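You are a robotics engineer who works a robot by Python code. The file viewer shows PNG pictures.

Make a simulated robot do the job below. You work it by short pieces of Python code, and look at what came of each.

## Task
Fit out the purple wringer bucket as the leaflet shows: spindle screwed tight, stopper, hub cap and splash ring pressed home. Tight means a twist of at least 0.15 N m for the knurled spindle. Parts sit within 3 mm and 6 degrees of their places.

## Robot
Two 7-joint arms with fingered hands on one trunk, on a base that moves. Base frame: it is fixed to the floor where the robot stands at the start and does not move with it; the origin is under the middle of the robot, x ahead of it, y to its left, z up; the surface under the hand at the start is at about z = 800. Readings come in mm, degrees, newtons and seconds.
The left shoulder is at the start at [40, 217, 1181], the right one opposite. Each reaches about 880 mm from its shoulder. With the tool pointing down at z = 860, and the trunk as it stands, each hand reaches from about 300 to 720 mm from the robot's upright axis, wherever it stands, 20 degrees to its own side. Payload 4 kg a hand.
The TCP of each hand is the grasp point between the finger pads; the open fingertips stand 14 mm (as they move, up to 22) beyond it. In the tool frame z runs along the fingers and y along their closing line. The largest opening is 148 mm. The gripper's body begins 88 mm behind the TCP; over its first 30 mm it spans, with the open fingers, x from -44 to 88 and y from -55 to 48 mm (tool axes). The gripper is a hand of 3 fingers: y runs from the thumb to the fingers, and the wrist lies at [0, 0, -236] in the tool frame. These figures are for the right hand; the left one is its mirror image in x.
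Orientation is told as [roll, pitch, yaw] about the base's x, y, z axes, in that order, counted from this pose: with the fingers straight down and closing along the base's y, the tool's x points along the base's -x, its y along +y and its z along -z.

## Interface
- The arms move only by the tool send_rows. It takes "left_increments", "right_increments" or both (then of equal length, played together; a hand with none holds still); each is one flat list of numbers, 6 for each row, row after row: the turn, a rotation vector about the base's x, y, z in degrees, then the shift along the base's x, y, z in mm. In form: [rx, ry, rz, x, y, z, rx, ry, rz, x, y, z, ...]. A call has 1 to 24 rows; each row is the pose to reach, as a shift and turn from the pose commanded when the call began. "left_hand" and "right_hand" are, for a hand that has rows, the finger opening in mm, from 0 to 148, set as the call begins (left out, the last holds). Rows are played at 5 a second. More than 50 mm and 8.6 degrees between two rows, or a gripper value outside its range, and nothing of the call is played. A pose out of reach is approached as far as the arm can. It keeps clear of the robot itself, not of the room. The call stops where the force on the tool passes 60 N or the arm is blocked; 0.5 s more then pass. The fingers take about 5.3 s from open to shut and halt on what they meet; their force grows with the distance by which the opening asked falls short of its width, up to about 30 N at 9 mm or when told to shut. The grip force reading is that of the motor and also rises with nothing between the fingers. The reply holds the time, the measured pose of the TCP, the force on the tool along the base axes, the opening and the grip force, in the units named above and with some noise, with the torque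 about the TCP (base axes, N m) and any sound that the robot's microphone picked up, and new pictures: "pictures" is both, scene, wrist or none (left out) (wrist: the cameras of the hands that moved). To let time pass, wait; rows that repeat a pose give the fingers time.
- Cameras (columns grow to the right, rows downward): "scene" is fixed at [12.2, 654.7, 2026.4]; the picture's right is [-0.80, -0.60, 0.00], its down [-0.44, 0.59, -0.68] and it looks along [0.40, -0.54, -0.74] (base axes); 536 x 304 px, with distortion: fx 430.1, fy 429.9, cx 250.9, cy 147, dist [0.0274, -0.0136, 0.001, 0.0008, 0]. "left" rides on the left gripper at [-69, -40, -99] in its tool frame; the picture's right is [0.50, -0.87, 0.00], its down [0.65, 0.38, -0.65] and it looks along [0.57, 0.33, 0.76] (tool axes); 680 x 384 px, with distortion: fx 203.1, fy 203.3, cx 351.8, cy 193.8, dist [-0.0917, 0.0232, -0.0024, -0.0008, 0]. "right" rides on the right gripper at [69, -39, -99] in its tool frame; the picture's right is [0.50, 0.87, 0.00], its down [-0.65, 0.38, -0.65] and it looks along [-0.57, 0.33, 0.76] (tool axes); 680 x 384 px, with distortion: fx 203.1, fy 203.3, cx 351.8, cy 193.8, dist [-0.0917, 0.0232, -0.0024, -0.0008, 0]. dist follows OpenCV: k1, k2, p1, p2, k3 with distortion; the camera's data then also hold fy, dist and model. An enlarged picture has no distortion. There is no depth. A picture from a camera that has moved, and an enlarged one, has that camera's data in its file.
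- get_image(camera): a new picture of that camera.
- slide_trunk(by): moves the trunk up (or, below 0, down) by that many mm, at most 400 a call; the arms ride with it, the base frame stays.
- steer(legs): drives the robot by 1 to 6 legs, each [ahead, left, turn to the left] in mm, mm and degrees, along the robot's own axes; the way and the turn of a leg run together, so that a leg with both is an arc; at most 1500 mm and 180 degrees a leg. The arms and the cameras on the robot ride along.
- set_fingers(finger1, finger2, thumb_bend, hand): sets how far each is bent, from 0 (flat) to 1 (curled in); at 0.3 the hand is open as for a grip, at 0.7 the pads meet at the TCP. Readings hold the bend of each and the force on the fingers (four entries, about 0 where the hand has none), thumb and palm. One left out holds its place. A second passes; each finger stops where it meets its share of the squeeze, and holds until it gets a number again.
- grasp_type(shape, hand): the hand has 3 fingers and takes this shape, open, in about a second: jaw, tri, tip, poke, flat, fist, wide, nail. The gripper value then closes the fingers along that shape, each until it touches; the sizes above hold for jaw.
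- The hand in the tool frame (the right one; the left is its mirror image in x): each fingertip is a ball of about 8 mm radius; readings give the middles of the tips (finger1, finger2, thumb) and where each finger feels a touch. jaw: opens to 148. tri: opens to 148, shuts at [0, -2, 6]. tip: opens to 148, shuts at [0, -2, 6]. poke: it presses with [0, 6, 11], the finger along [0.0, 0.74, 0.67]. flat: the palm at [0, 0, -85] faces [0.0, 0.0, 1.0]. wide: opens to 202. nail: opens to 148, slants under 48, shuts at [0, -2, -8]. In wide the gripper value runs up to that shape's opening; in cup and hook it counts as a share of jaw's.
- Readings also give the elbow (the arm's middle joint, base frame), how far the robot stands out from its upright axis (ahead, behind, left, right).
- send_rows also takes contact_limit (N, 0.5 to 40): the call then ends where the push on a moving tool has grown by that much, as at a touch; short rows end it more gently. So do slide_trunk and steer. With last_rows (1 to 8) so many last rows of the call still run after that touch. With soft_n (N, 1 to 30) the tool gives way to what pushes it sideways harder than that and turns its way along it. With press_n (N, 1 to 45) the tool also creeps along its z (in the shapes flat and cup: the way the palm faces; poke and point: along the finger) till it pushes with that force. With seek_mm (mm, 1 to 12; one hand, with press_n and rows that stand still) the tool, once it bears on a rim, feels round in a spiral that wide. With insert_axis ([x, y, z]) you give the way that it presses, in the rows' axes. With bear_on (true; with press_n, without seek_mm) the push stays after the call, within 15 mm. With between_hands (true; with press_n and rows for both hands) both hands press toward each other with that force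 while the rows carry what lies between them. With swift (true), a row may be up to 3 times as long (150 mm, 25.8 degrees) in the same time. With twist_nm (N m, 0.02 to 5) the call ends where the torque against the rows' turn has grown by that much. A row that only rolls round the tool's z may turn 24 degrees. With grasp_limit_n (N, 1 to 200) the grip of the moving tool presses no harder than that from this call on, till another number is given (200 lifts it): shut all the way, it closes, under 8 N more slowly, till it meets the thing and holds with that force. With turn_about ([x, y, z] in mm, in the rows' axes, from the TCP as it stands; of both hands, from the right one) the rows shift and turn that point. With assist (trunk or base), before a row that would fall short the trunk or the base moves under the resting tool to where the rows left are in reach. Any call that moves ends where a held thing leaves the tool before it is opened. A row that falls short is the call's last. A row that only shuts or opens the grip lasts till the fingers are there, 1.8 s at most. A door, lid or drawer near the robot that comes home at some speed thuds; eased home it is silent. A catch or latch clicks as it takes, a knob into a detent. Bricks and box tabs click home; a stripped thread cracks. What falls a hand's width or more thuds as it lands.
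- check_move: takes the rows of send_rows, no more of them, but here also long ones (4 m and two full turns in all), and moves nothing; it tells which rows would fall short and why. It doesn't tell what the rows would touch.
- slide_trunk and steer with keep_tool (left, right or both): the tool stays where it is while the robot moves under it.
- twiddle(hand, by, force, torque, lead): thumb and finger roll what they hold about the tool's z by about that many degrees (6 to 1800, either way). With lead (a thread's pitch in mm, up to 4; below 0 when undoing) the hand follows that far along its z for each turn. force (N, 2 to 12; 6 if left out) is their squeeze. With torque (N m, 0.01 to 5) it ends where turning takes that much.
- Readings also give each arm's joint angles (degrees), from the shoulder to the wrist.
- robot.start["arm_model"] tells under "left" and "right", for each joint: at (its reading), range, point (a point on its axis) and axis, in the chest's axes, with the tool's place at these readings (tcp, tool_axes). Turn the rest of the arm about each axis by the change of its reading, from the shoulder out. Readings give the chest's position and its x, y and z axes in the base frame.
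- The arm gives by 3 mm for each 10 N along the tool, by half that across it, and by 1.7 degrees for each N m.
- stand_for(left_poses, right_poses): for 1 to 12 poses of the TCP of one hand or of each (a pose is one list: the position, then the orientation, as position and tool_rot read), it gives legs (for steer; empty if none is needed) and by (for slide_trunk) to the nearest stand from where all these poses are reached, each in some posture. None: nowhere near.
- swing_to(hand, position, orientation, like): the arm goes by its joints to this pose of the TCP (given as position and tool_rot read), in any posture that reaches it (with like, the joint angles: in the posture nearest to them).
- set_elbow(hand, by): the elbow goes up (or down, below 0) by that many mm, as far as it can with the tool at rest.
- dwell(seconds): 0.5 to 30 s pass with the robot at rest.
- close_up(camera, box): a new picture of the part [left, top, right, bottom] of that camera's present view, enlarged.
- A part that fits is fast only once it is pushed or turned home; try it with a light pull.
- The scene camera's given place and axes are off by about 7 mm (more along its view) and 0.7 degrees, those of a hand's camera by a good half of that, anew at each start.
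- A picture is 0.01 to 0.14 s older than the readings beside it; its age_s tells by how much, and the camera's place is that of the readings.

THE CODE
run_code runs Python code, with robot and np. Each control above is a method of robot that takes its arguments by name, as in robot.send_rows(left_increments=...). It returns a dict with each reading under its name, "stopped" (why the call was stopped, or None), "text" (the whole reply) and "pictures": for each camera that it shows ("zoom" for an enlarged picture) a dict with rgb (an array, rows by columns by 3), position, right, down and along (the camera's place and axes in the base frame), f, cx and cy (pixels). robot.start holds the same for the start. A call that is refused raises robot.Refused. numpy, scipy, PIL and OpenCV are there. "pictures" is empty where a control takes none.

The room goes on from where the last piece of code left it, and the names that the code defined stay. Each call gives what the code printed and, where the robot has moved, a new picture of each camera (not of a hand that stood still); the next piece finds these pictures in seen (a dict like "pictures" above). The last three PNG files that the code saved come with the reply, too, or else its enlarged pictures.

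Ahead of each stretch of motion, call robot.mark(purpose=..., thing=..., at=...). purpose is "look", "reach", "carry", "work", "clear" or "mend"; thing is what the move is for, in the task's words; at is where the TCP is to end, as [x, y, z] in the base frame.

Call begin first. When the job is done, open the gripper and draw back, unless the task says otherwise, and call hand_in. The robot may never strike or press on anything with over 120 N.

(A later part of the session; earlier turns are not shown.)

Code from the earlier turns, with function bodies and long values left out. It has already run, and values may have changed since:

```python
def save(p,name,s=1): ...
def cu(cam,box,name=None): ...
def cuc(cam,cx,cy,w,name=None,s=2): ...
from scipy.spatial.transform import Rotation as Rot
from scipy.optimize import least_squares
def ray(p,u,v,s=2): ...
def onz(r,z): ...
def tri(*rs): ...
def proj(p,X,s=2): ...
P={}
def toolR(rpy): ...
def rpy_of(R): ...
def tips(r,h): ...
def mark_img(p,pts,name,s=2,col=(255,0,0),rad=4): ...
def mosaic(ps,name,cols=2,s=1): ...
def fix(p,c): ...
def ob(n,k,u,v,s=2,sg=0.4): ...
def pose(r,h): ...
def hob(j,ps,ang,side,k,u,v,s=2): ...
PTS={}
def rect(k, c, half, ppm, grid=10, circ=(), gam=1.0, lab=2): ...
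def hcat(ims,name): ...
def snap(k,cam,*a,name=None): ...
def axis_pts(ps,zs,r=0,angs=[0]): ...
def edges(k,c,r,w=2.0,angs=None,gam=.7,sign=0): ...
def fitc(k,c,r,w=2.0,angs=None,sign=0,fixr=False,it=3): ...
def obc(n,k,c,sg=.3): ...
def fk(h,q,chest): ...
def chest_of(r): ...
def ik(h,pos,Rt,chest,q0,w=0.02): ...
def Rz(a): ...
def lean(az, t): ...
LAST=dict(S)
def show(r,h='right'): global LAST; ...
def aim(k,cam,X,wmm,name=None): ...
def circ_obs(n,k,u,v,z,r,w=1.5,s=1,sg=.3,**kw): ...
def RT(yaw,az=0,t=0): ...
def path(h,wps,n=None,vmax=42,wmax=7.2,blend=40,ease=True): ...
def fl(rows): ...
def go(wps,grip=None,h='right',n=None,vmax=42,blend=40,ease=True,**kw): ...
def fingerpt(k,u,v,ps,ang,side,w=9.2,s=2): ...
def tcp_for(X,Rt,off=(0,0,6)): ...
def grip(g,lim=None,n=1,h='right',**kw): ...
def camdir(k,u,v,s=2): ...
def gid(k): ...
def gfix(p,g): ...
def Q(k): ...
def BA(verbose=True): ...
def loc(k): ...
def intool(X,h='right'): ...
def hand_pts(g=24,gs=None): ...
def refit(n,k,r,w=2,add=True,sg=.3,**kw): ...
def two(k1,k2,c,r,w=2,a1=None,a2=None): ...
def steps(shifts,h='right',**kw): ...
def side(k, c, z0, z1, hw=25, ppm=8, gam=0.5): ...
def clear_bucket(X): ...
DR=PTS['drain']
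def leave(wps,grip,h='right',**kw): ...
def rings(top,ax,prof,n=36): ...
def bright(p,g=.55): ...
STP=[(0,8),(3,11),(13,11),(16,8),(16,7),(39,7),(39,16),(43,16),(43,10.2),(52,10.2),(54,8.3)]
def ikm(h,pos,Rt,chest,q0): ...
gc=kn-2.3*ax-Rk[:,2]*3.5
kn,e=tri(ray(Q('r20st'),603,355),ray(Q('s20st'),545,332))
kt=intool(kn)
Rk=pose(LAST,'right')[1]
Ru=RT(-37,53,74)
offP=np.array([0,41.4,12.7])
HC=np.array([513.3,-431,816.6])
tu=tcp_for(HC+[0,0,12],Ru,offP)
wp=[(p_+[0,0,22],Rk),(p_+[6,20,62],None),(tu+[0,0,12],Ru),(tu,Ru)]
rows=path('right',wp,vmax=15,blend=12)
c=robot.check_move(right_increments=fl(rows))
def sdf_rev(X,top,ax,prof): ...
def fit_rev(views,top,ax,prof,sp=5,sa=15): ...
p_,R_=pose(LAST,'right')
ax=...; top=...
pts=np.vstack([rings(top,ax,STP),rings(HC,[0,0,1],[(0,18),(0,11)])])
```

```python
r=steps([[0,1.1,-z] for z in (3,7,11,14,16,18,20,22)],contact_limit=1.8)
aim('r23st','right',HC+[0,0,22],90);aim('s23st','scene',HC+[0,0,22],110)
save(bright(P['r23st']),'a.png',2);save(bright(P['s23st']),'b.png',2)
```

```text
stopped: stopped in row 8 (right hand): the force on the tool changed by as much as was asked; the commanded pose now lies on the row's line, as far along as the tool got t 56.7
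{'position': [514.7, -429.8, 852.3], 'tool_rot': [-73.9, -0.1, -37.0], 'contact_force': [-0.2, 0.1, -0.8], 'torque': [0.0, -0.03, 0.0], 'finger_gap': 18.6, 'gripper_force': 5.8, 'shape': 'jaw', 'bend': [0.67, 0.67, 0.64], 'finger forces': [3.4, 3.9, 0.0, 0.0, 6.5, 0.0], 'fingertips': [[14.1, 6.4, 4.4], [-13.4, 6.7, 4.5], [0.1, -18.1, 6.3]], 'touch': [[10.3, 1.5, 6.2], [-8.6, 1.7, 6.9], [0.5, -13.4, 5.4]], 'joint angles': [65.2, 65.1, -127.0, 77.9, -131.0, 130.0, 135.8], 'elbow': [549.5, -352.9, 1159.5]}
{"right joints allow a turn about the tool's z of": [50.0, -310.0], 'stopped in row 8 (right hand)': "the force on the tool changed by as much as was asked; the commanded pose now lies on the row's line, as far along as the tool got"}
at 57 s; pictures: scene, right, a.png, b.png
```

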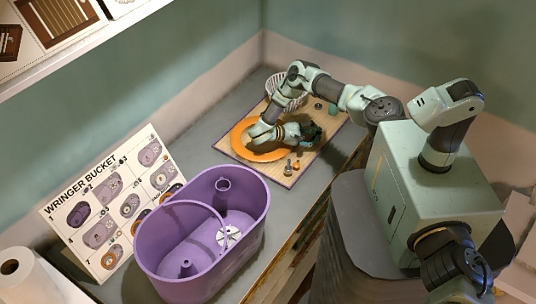

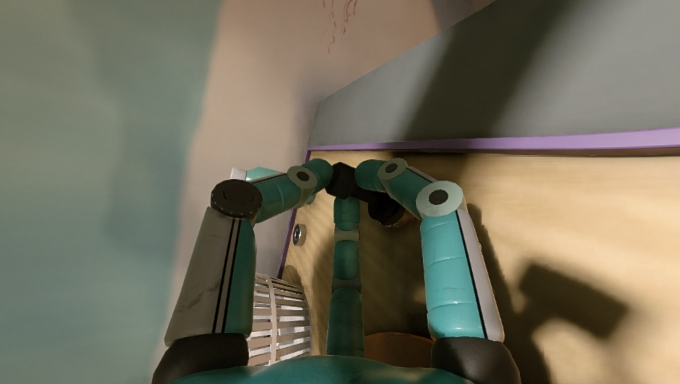

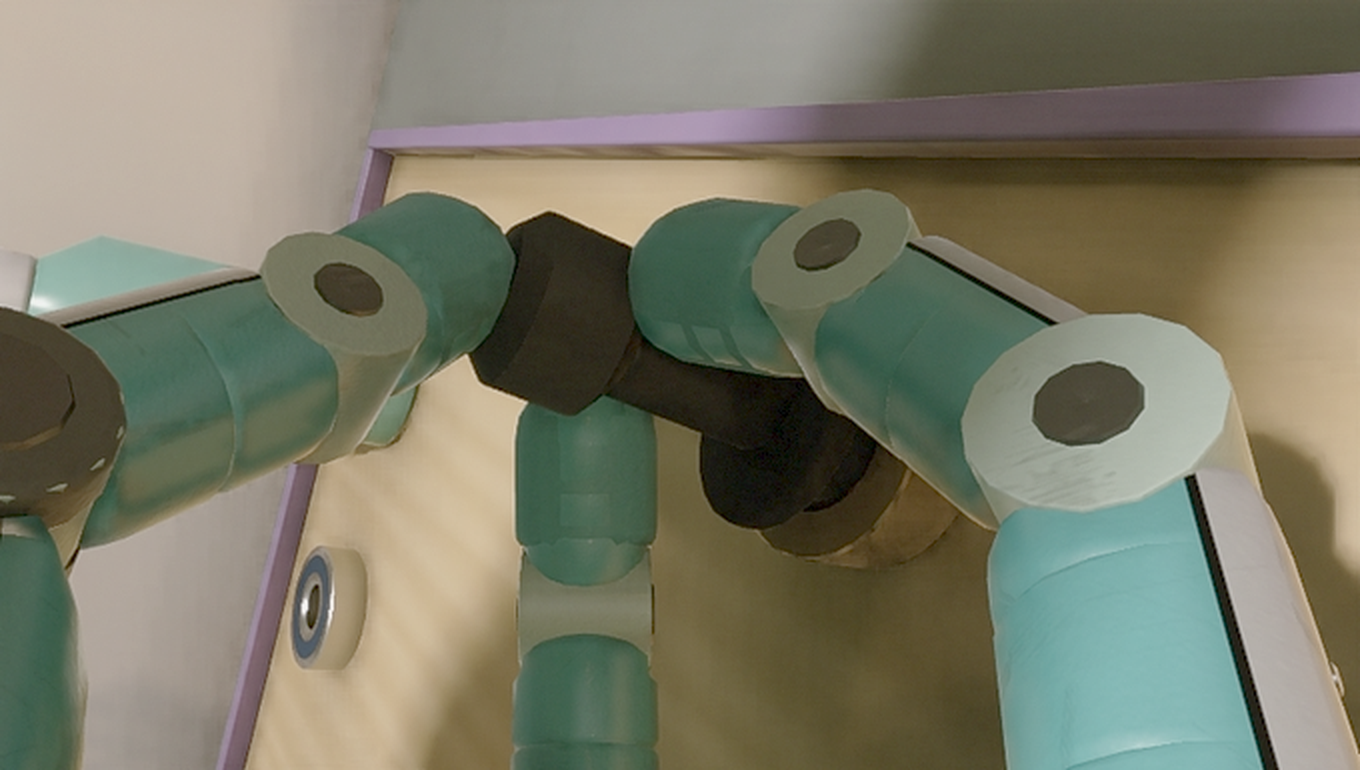

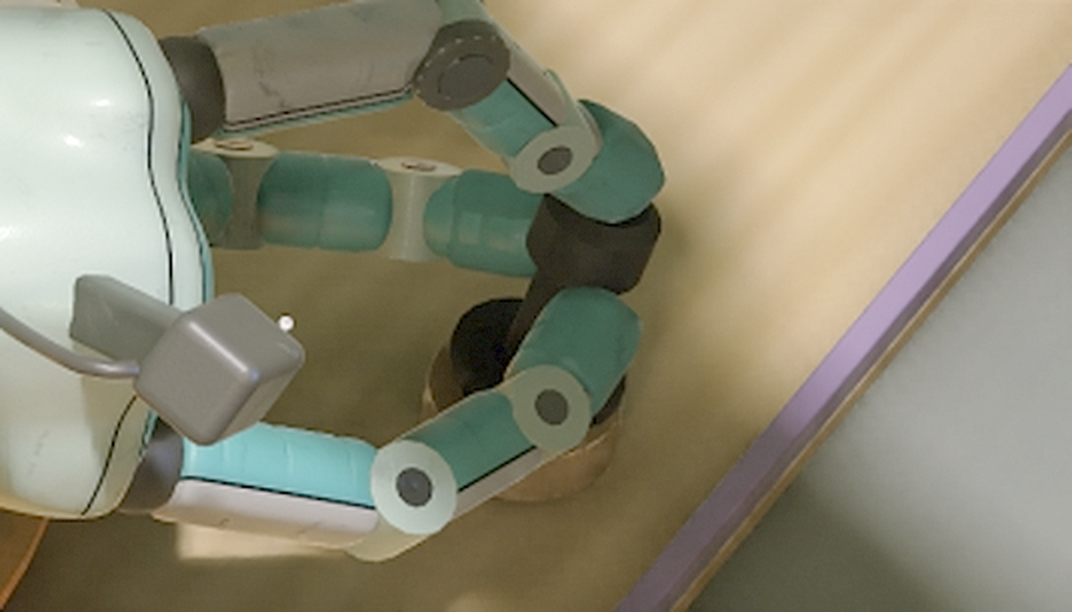

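```python
r=grip(38)
aim('r24st','right',HC+[0,0,22],90);aim('s24st','scene',HC+[0,0,22],110)
pts=rings(HC+[0,0,43.5],[0,0,1],STP[:7])
mark_img(bright(Q('r24st')),pts,'a.png',rad=1);mark_img(bright(Q('s24st')),pts,'b.png',rad=1)
```

```text
stopped: None t 58.1
{'position': [514.6, -429.7, 852.5], 'tool_rot': [-73.9, -0.1, -37.0], 'contact_force': [-0.2, 0.1, 0.7], 'mean force': [0.12, 0.16, -0.11], 'torque': [0.03, -0.01, 0.01], 'finger_gap': 37.4, 'gripper_force': 0.1, 'shape': 'jaw', 'bend': [0.6, 0.6, 0.6], 'finger forces': [0.1, 0.1, 0.0, 0.1, 0.1, 0.0], 'fingertips': [[23.6, 13.0, 5.4], [-22.3, 13.9, 5.6], [0.2, -26.5, 6.4]], 'joint angles': [65.2, 65.2, -127.0, 77.9, -131.0, 130.0, 135.8], 'elbow': [549.5, -352.9, 1159.5]}
{'left_mean force': [-0.24, 0.15, -0.16], "right joints allow a turn about the tool's z of": [50.0, -310.0]}
at 58 s; pictures: scene, right, a.png, b.png
```

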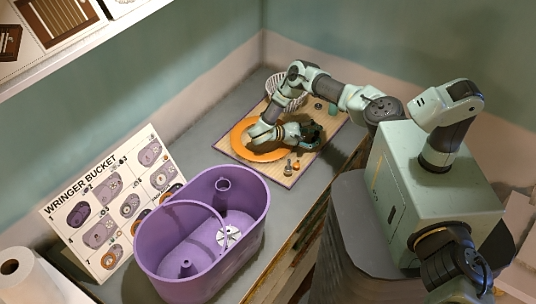

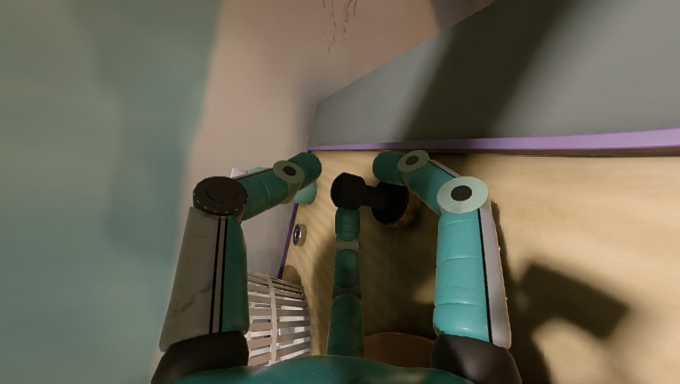

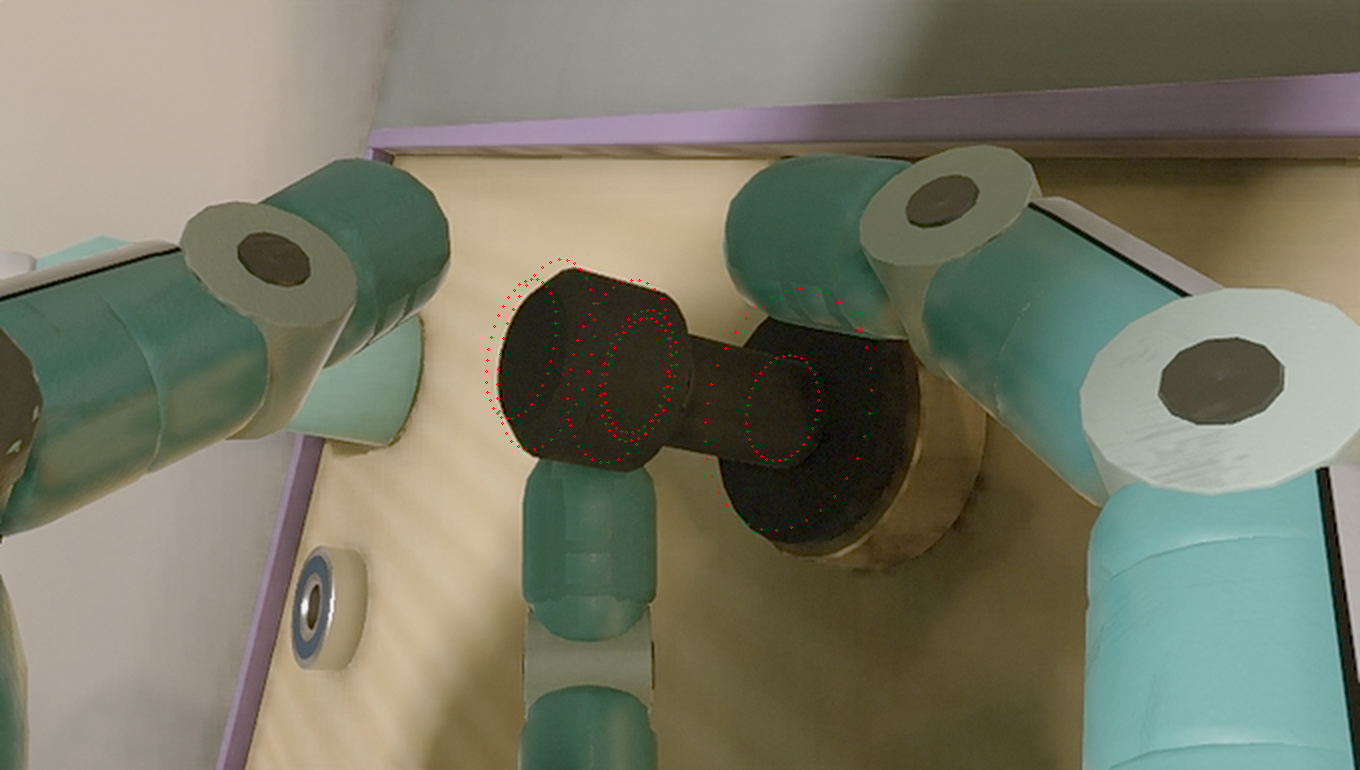

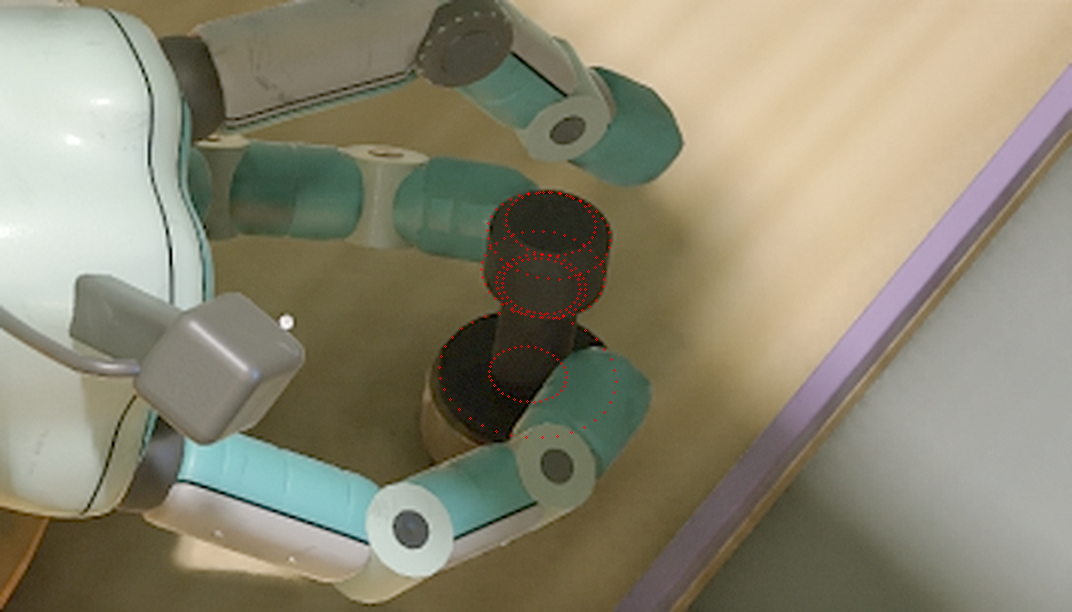

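```python
p_,R_=pose(LAST,'right')
Rs=RT(100,-110,10);ST=np.array([513.3,-431,852.3])
ts=tcp_for(ST,Rs,(0,0,5.5))
robot.mark(purpose='reach',thing='stopper',at=[float(x) for x in ts])
wp=[(p_-R_[:,2]*32+[0,0,3],R_),(p_-R_[:,2]*36+[0,0,40],None),(ts+[0,0,52],None),(ts+[0,0,35],Rs)]
rows=path('right',wp,vmax=15,blend=15);c=robot.check_move(right_increments=fl(rows));print(len(rows),c['text'])
RR=Rot.from_rotvec(np.vstack([[0,0,0],rows[:,:3]]),degrees=True);print(np.degrees((RR[1:]*RR[:-1].inv()).magnitude()).max())
Hh=hand_pts(38)
print([round(float(sdf_rev(Hh@(RR[i+1].as_matrix()@R_).T+p_+rows[i,3:],HC+[0,0,43.5],np.array([0,0,1.]),STP).min())) for i in range(len(rows))])
```

```text
24 right hand would fall short: row 12, 13, 14, 15, 16, 17, 18, 19, 20, 21, 22, 23, 24 (row 12: joint 3, 5 at its end (1 is at the shoulder); short by 3.0 mm and 4.0 degrees; another posture of the arm reaches the last pose; with assist the robot looks for a place from which the rows are in reach)
right fingertips at the last pose, as now bent (base frame): [[505.0, -456.0, 883.0], [496.0, -411.0, 890.0], [540.0, -426.0, 890.0]]
7.504439581553192
[6, 11, 21, 23, 24, 26, 28, 30, 33, 35, 36, 37, 38, 39, 40, 39, 39, 40, 41, 40, 38, 33, 29, 28]
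at 58 s; pictures: scene
```

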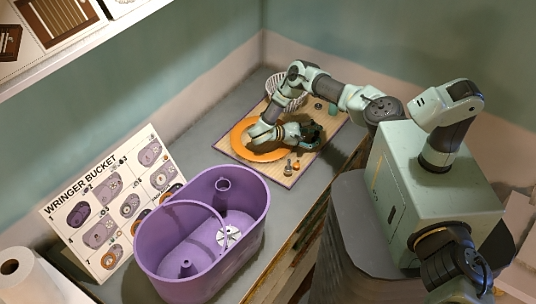

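```python
Rs=RT(90,-120,10);ts=tcp_for(ST,Rs,(0,0,5.5))
wp=[(p_-R_[:,2]*32+[0,0,3],R_),(p_-R_[:,2]*36+[0,0,25],RT(-10,45,55)),(p_-R_[:,2]*22+[0,0,50],RT(25,35,33)),(ts+[0,0,55],RT(60,10,12)),(ts+[0,0,35],Rs)]
rows=path('right',wp,vmax=15,blend=15);c=robot.check_move(right_increments=fl(rows));print(len(rows),c['text'])
RR=Rot.from_rotvec(np.vstack([[0,0,0],rows[:,:3]]),degrees=True);mx=np.degrees((RR[1:]*RR[:-1].inv()).magnitude()).max();print(mx)
cl=[round(float(sdf_rev(Hh@(RR[i+1].as_matrix()@R_).T+p_+rows[i,3:],HC+[0,0,43.5],np.array([0,0,1.]),STP).min())) for i in range(len(rows))];print(cl)
if 'every row is in reach' in c['text'] and mx<8.6 and min(cl)>4:
    r=go(wp,vmax=15,blend=15,grip=34)
    aim('r25st','right',ST,90,'a.png');aim('s25st','scene',ST+[0,0,15],110,'b.png')
    print(fitc('r25st',ST+[0,0,8],8,3),fitc('s25st',ST+[0,0,8],8,1.5))
```

```text
24 every row is in reach
right fingertips at the last pose, as now bent (base frame): [[500.0, -455.0, 883.0], [500.0, -408.0, 890.0], [540.0, -431.0, 890.0]]
7.993411101773907
[6, 12, 22, 25, 28, 30, 32, 34, 36, 38, 40, 42, 43, 44, 45, 45, 46, 44, 43, 41, 38, 33, 29, 28]
stopped: None t 63.4
{'position': [512.6, -430.3, 893.1], 'tool_rot': [-5.0, -8.6, 90.5], 'contact_force': [1.1, 0.3, -0.3], 'torque': [0.02, 0.03, 0.02], 'finger_gap': 33.9, 'gripper_force': 0.2, 'shape': 'jaw', 'bend': [0.61, 0.61, 0.61], 'finger forces': [0.0, 0.0, 0.0, 0.0, 0.0, 0.0], 'fingertips': [[22.0, 12.2, 5.4], [-20.9, 13.4, 5.4], [0.2, -24.7, 6.3]], 'joint angles': [96.5, 132.6, -116.1, 118.3, -120.6, 76.4, 7.5], 'elbow': [246.3, -578.8, 1212.1]}
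{"right joints allow a turn about the tool's z of": [200.0, -190.0]}
(array([ 513.3, -430.1,  860.3]), 8.34, 0.17, 86) (array([ 513.4, -431.1,  860.3]), 7.45, 0.18, 58)
at 63 s; pictures: scene, right, a.png, b.png
```

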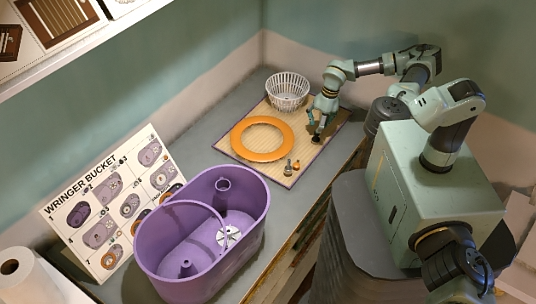

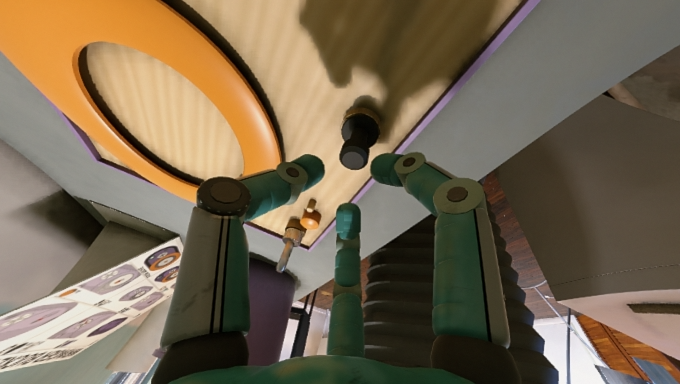

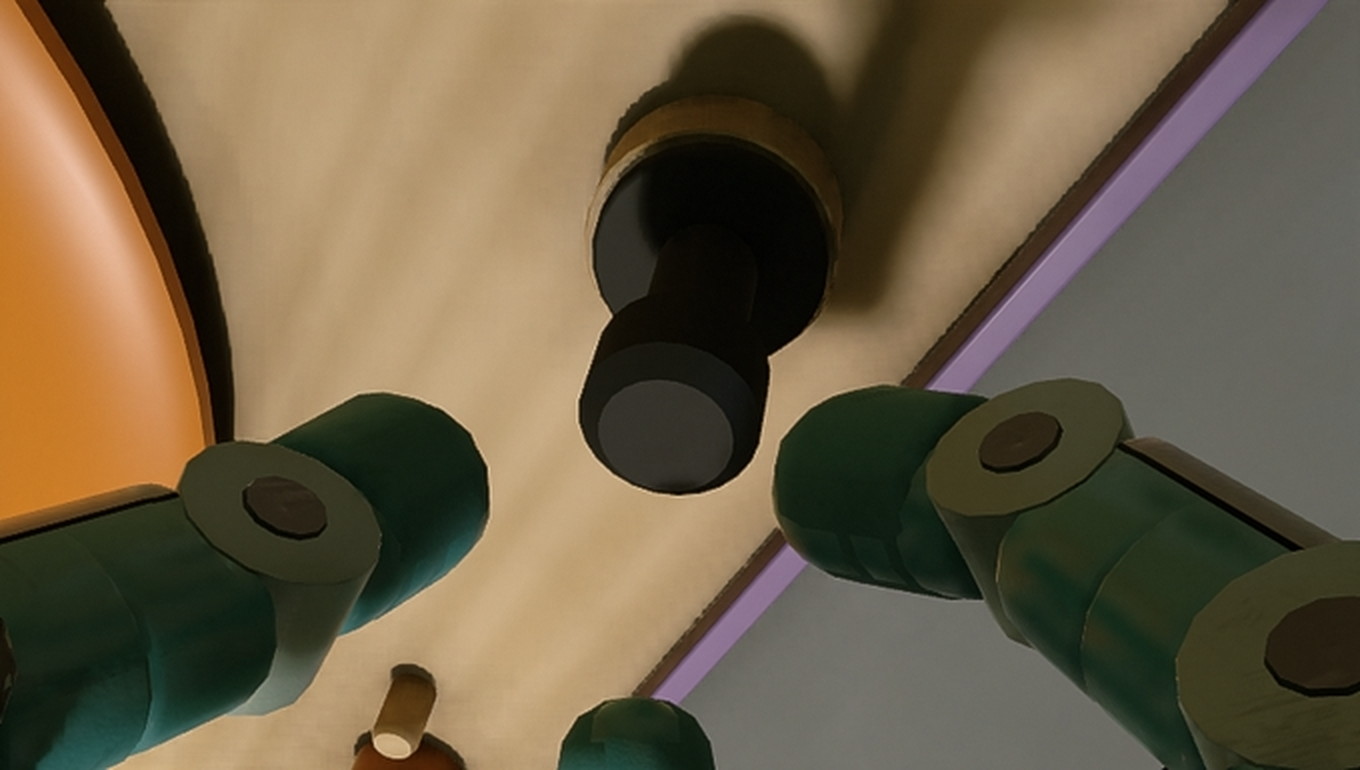

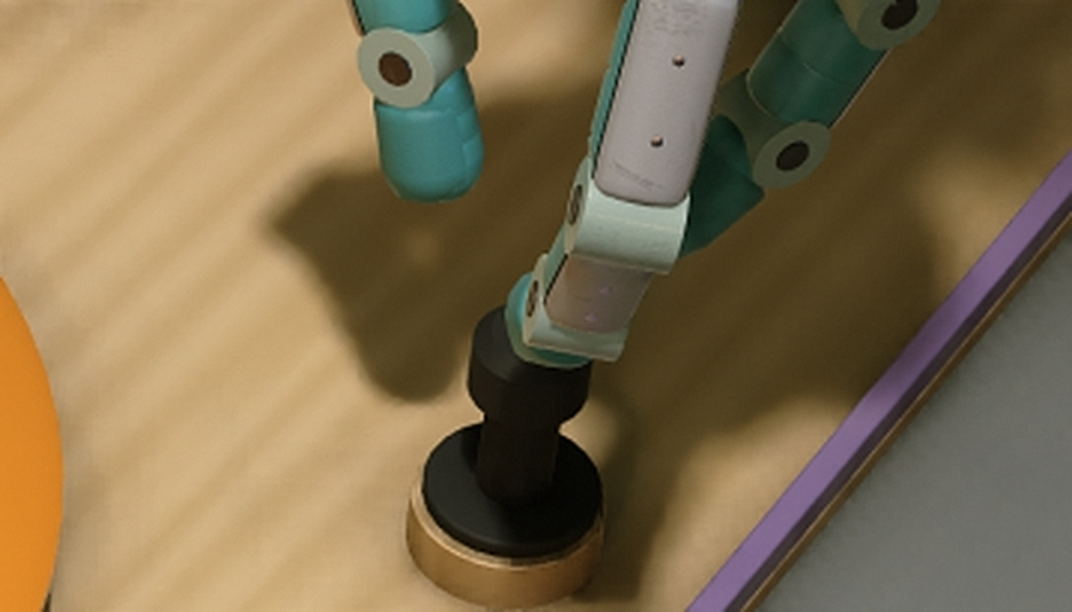

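```python
def toolpt(rz,ang,side,w=9.1):
    a=np.radians(ang);return np.array([rz[0]*np.cos(a)-side*w*np.sin(a),rz[0]*np.sin(a)+side*w*np.cos(a),rz[1]])
def locate(wobs,tobs):
    # true hand place = reading + d.  wobs: (world point, its apparent place in a hand picture, key); tobs: (tool point,key,u,v)
    p_,R_=pose(LAST,'right');A=np.eye(3)/9*.16;b=np.zeros(3)
    for X,Y,k in wobs:
        d=Y-Q(k)['position'];d/=np.linalg.norm(d);M=np.eye(3)-np.outer(d,d);A+=M;b+=M@(X-Y)
    for T,k,u,v in tobs:
        o,d=ray(Q(k),u,v);M=np.eye(3)-np.outer(d,d);A+=M;b+=M@(o-(p_+R_@T));print(M@(o-(p_+R_@T)))
    return np.linalg.solve(A,b)
ps=pose(LAST,'right')
tD=fingerpt('r25st',285,507,ps,270,1);fD=fingerpt('r25st',1020,441,ps,30,-1);print(tD,fD)
f=fitc('r25st',ST+[0,0,8],8.1,1,range(200,420,3));print(f)
d=locate([(np.array([513.3,-431,860.3]),f[0],'r25st')],[(toolpt(tD,270,-1),'s25st',395,68),(toolpt(fD,30,1),'s25st',793,155)]);print('d',d)
ts=tcp_for(np.array([513.3,-431,853.1])-d,Rs,(0,0,5.3))
r=go([(ts,ps[1])],vmax=15)
aim('r26st','right',ST,80);aim('s26st','scene',ST,90)
save(bright(P['r26st']),'a.png',2);save(bright(P['s26st']),'b.png',2)
f=fitc('r26st',ST+[0,0,8]-d,8.1,1.5);print(f,intool(f[0]-[0,0,7.2]))
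```

```text
[ 35.3 -13.6] [42.8 -9.9]
(array([ 513.4, -430.4,  860.3]), 8.05, 0.0, 71)
[-1.4 -2.4  1.6]
[ 0.6 -0.6  0.8]
d [-0.1 -1.5  1.1]
stopped: None t 64.8
{'position': [512.1, -432.6, 857.7], 'tool_rot': [-5.0, -8.6, 90.5], 'contact_force': [-0.5, 1.0, -0.6], 'torque': [0.01, 0.01, -0.03], 'finger_gap': 33.9, 'gripper_force': 0.1, 'shape': 'jaw', 'bend': [0.61, 0.61, 0.61], 'finger forces': [0.0, 0.0, 0.1, 0.1, 0.0, 0.0], 'fingertips': [[22.0, 12.2, 5.4], [-20.9, 13.4, 5.4], [0.2, -24.7, 6.3]], 'joint angles': [100.8, 132.0, -123.8, 115.3, -122.9, 72.4, 8.2], 'elbow': [256.4, -575.7, 1193.3]}
{"right joints allow a turn about the tool's z of": [190.0, -200.0]}
(array([ 513.8, -429.2,  859.2]), 8.35, 0.23, 58) [-2.5 -1.2  6.2]
at 65 s; pictures: scene, right, a.png, b.png
```

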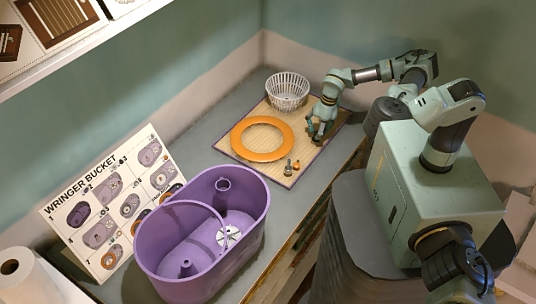

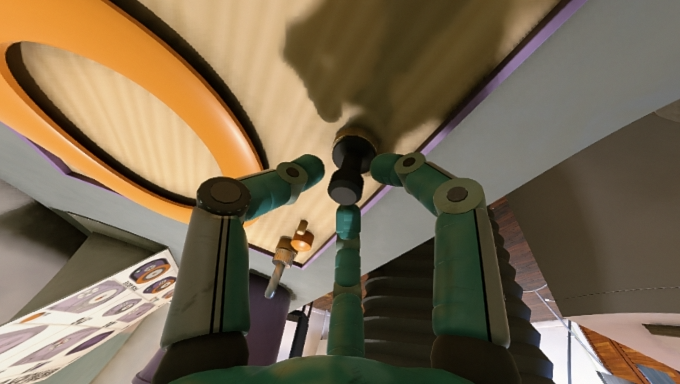

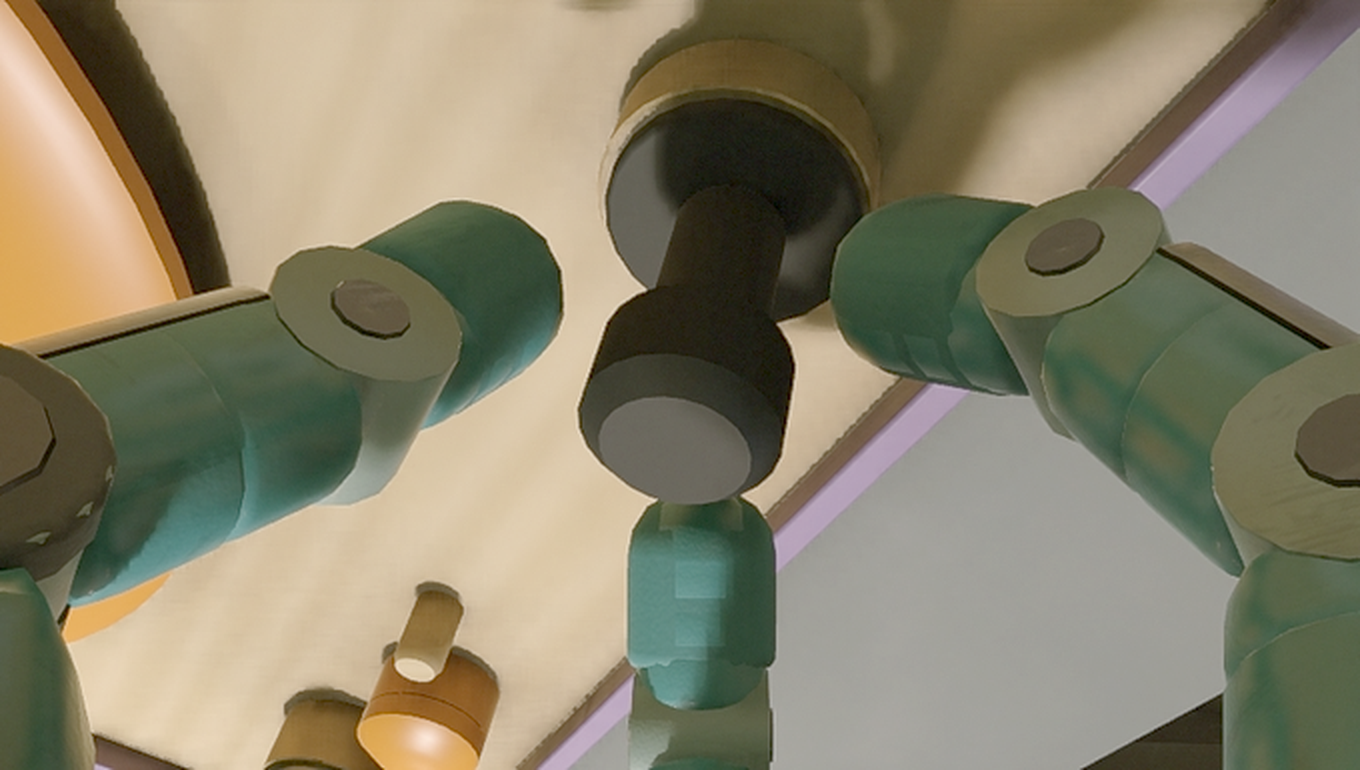

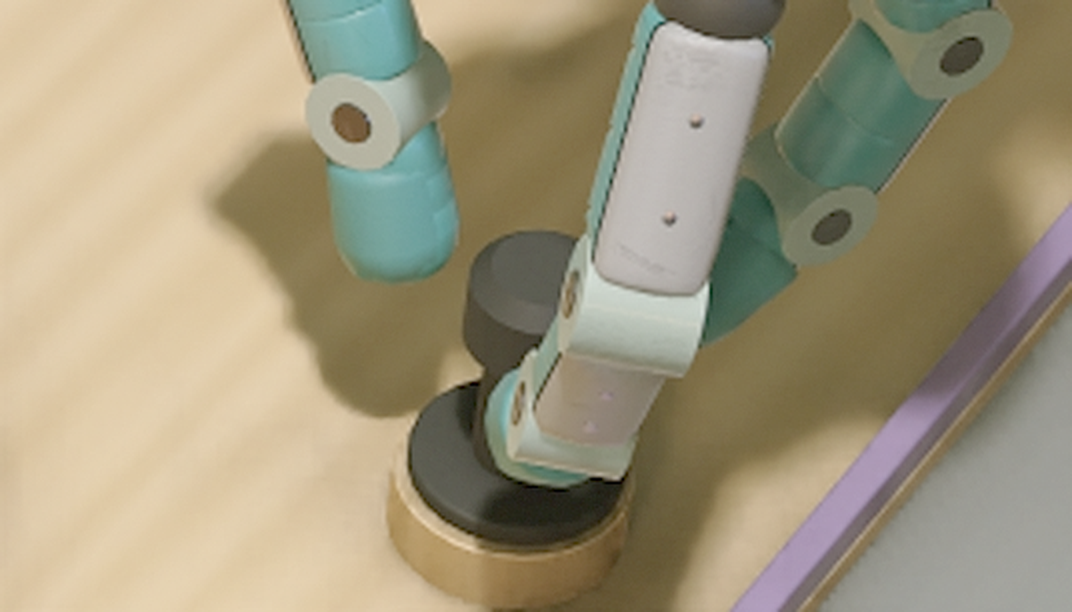

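```python
ps=pose(LAST,'right')
f=fitc('r26st',onz(ray(Q('r26st'),675,451),860.3),8.1,1,range(200,420,3));print(f)
d=locate([(np.array([513.3,-431,860.3]),f[0],'r26st')],[(toolpt(tD,270,-1),'s26st',351,122),(toolpt(fD,30,1),'s26st',832,227)]);print('d',d)
print(intool(np.array([513.3,-431,853.1])-d),intool(f[0]-[0,0,7.2]))
```

```text
(array([ 511.9, -429.5,  860.3]), 8.11, 0.02, 70)
[-0.7 -0.7  0.3]
[ 1.3  1.2 -0.6]
d [ 0.8 -0.5 -1.1]
[-1.6 -0.1  3.8] [-2.4  0.6  5. ]
at 65 s; pictures: none, as the robot has not moved
```

```python
r=steps([[0,1.8,.8]]*3,right_hand=0,grasp_limit_n=10)
aim('r27st','right',ST-[0,0,10],90);aim('s27st','scene',ST-[0,0,10],90)
save(bright(P['r27st']),'a.png',2);save(bright(P['s27st']),'b.png',2)
```

```text
stopped: None t 65.9
{'position': [511.1, -430.6, 859.4], 'tool_rot': [-5.0, -8.6, 90.5], 'contact_force': [0.9, 0.2, -0.2], 'mean force': [0.05, -0.05, 0.41], 'torque': [-0.01, 0.01, 0.0], 'finger_gap': 18.3, 'gripper_force': 6.6, 'shape': 'jaw', 'bend': [0.64, 0.65, 0.65], 'finger forces': [2.2, 1.4, 0.1, 0.0, 2.1, 0.1], 'fingertips': [[15.9, 9.1, 6.2], [-14.4, 8.6, 5.9], [-0.3, -17.6, 7.3]], 'touch': [[10.0, 4.8, 7.1], [-8.0, 5.6, 5.4], [1.0, -12.1, 6.7]], 'joint angles': [100.7, 131.9, -123.7, 115.7, -123.1, 72.5, 8.7], 'elbow': [256.4, -575.7, 1193.3]}
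{'left_mean force': [0.03, 0.33, 0.09], "right joints allow a turn about the tool's z of": [190.0, -200.0]}
at 66 s; pictures: scene, right, a.png, b.png
```

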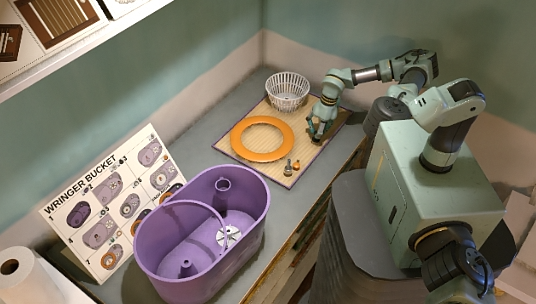

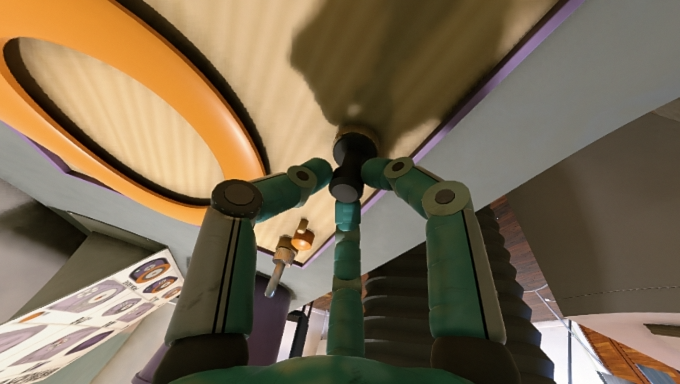

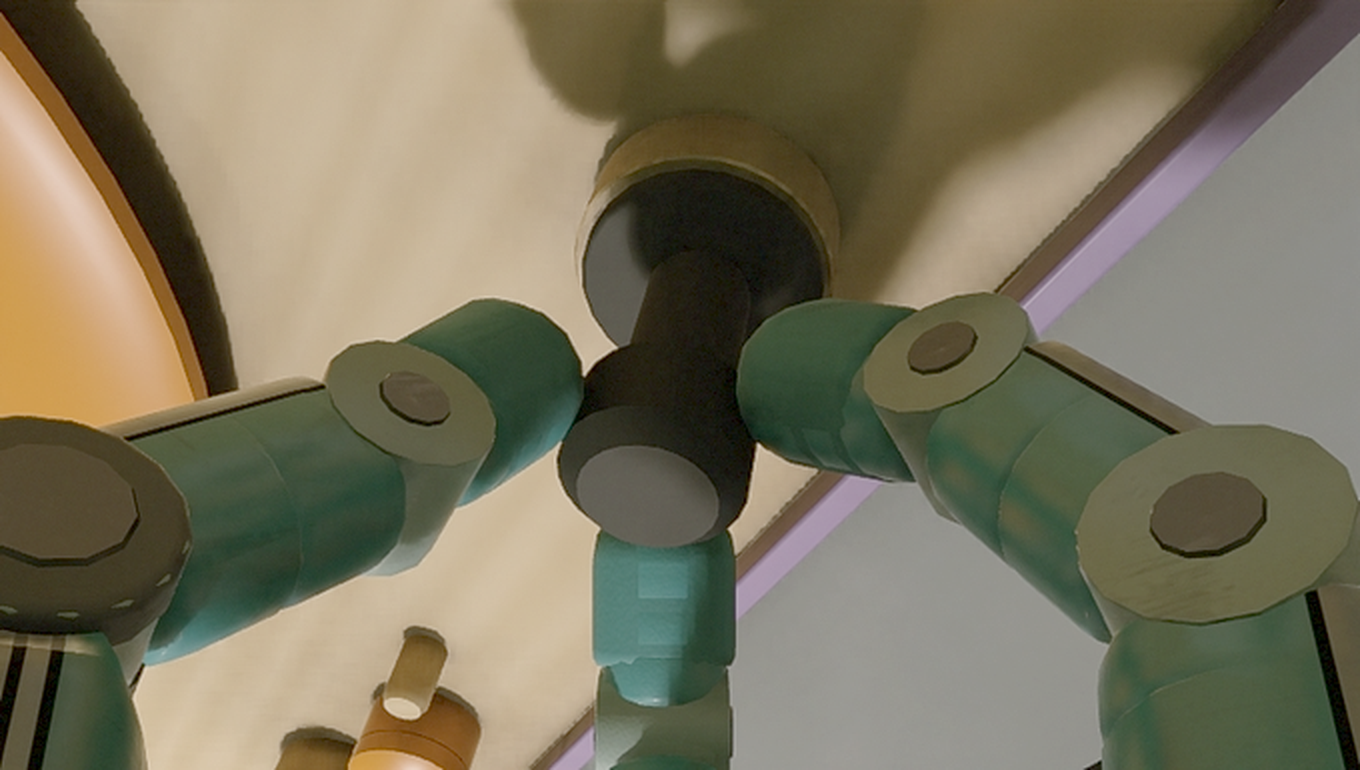

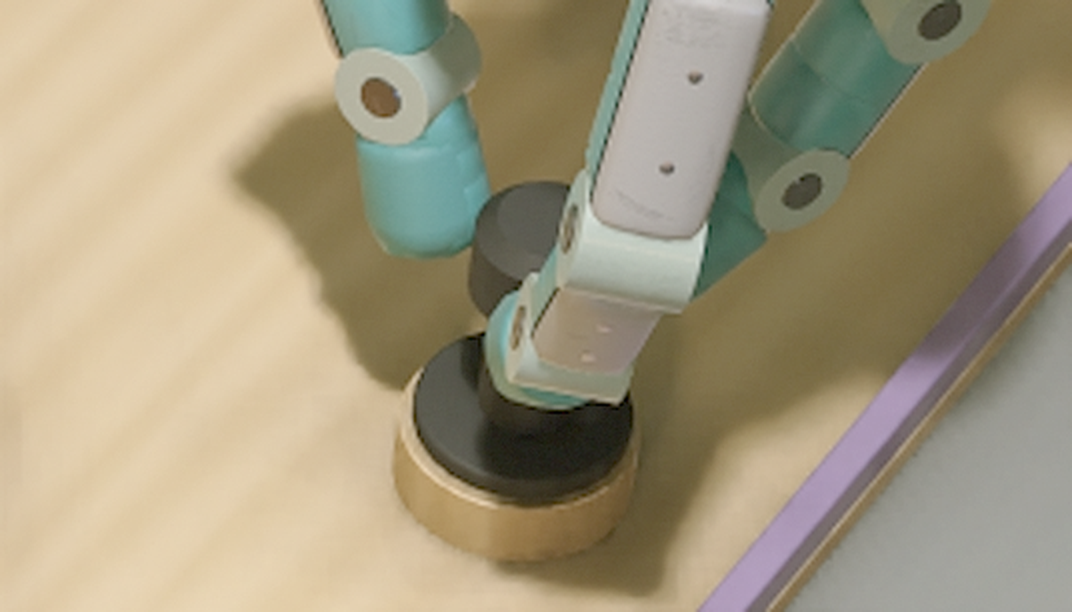

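```python
robot.mark(purpose='carry',thing='stopper',at=[471,44,862])
r=steps([[0,0,0],[0,0,0],[0,0,4],[0,0,11],[0,0,20],[0,0,32],[0,0,42]])
p_,R_=pose(LAST,'right')
aim('r28st','right',p_-[0,0,20],90);aim('s28st','scene',p_-[0,0,20],90)
save(bright(P['r28st']),'a.png',2);save(bright(P['s28st']),'b.png',2)
Rd=RT(258,48,15)
for z in (1060,1020,990,960,940,920,900,880,862,855):
    best=max((clear_bucket((hand_pts(20)-[0,0,6])@Rd.T+[DR[0]+s*.669+l*.743,DR[1]+s*.743-l*.669,z]).min(),s,l) for s in range(0,40,2) for l in (-8,-4,0,4,8));print(z,best,clear_bucket((hand_pts(20)-[0,0,6])@Rd.T+[DR[0]+2.6,DR[1]+2.9,z]))
```

```text
stopped: None t 68.0
{'position': [512.9, -430.4, 900.6], 'tool_rot': [-5.0, -8.6, 90.5], 'contact_force': [-0.5, 0.5, -0.3], 'torque': [-0.03, 0.0, 0.0], 'finger_gap': 16.3, 'gripper_force': 6.9, 'shape': 'jaw', 'bend': [0.65, 0.66, 0.65], 'finger forces': [7.4, 4.9, 0.0, 0.0, 7.6, 0.1], 'fingertips': [[14.6, 9.1, 6.4], [-12.2, 7.8, 4.7], [-0.3, -16.8, 6.2]], 'touch': [[10.0, 5.1, 6.3], [-8.4, 5.1, 5.0], [0.7, -11.0, 6.8]], 'joint angles': [96.2, 132.8, -114.6, 119.1, -120.5, 77.7, 7.5], 'elbow': [248.5, -579.8, 1214.4]}
{"right joints allow a turn about the tool's z of": [200.0, -190.0]}
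1060 (np.float64(70.19368789832089), 36, 8) [ 53.5  87.7  99.  208.5]
1020 (np.float64(48.68433311190686), 36, 8) [ 25.3  65.6  71.1 169.2]
990 (np.float64(38.75667057713843), 34, 8) [ 17.   49.2  55.6 140. ]
960 (np.float64(19.50074777756065), 38, -8) [ 12.   22.4  48.5 111.3]
940 (np.float64(12.243868925130627), 6, 0) [10.4 14.6 46.  92.6]
920 (np.float64(9.61026179176083), 6, 4) [ 8.7 10.3 31.2 74.6]
900 (np.float64(7.158890916021832), 4, 4) [ 7.1  6.5 21.6 57.5]
880 (np.float64(12.604100495009959), 12, 0) [ 5.5 15.5 19.4 40.4]
862 (np.float64(15.091334337861593), 22, -8) [ 4.  32.7 17.  25.8]
855 (np.float64(11.943616358996891), 16, -4) [ 3.4 34.  17.  21.5]
at 68 s; pictures: scene, right, a.png, b.png
```

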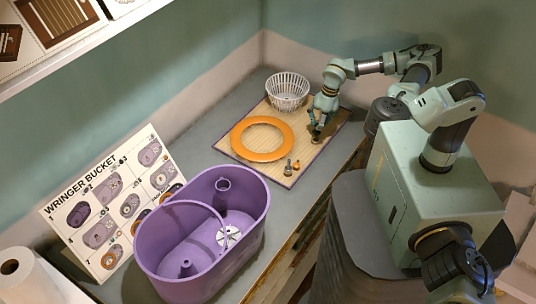

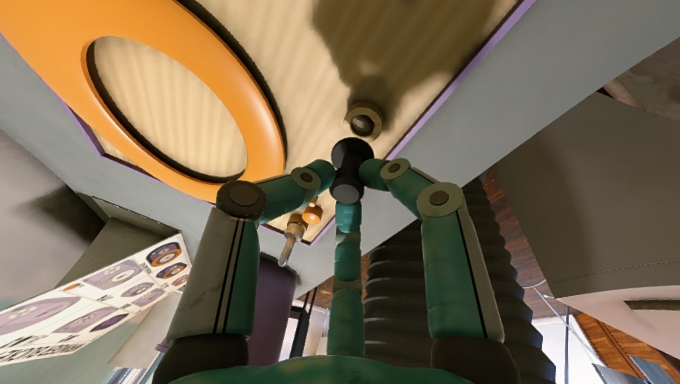

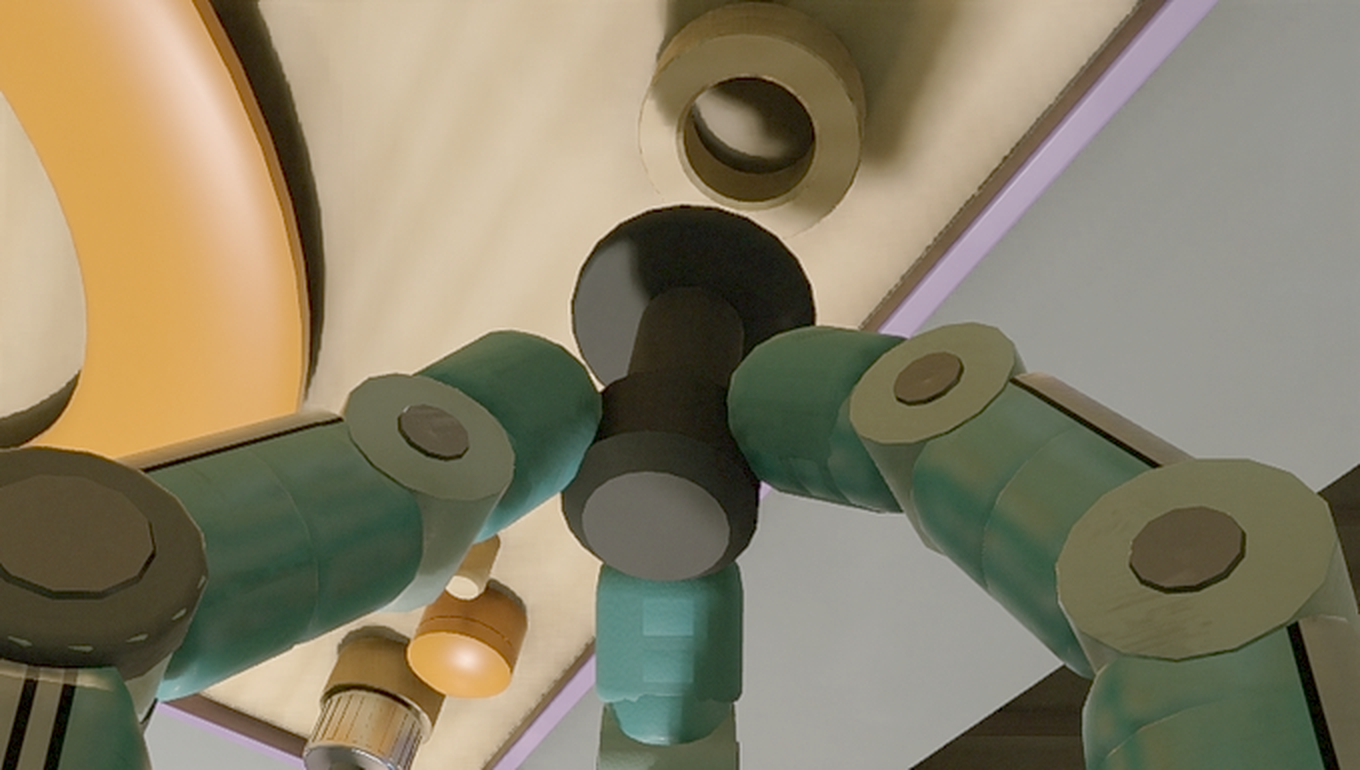

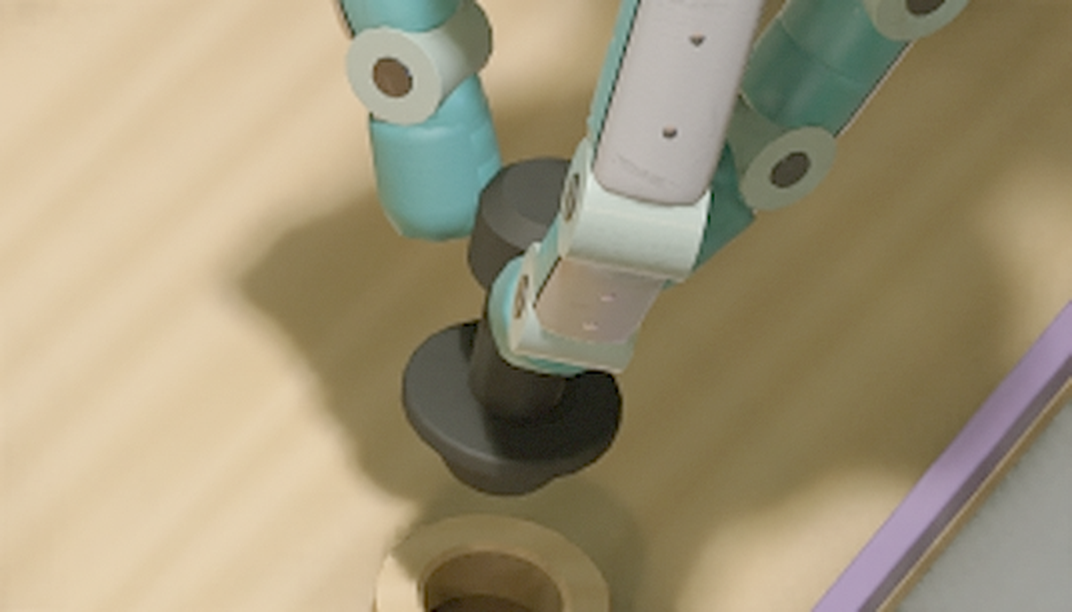

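```python
Rd=RT(258,48,15)
wp=[([525,-420,980],RT(110,-60,6)),([580,-250,1075],RT(165,0,8)),([540,-60,1100],RT(220,30,12)),([478,52,1100],RT(250,48,15)),([478,52,1050],Rd)]
def chk(wp,**kw):
    rows=path('right',wp,**kw);c=robot.check_move(right_increments=fl(rows))
    RR=Rot.from_rotvec(np.vstack([[0,0,0],rows[:,:3]]),degrees=True);mx=np.degrees((RR[1:]*RR[:-1].inv()).magnitude()).max()
    ms=np.linalg.norm(np.diff(np.vstack([[0,0,0],rows[:,3:]]),axis=0),axis=1).max()
    print(len(rows),round(mx,1),round(ms,1),c['text'].split('\n')[0]);return 'every row is in reach' in c['text'] and mx<8.6 and ms<50
if chk(wp,blend=80):
    r=go(wp,blend=80)
    p_,R_=pose(LAST,'right')
    aim('r29st','right',p_+R_@[0,0,20],90);aim('s29st','scene',p_+R_@[0,0,15],100);aim('r29dr','right',DR,60)
    save(bright(P['r29st']),'a.png',2);save(bright(P['s29st']),'b.png',2);save(bright(P['r29dr']),'c.png',2)
```

```text
24 7.7 32.9 every row is in reach
stopped: None t 73.9
{'position': [479.0, 52.4, 1050.4], 'tool_rot': [-7.7, -12.9, -101.4], 'contact_force': [-0.2, 0.2, 0.5], 'torque': [0.05, -0.03, -0.01], 'finger_gap': 16.3, 'gripper_force': 7.5, 'shape': 'jaw', 'bend': [0.65, 0.66, 0.66], 'finger forces': [7.3, 4.4, 0.0, 0.0, 8.6, 0.0], 'fingertips': [[15.0, 6.9, 6.9], [-13.8, 8.8, 4.5], [-0.3, -16.8, 6.2]], 'touch': [[9.4, 5.5, 7.3], [-9.1, 4.6, 4.7], [0.9, -11.1, 5.8]], 'joint angles': [85.6, 40.1, -78.7, 109.0, -126.0, 133.5, -103.3], 'elbow': [588.6, -172.3, 1238.2]}
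{"right joints allow a turn about the tool's z of": [290.0, -70.0]}
at 74 s; pictures: scene, right, a.png, b.png, c.png
```

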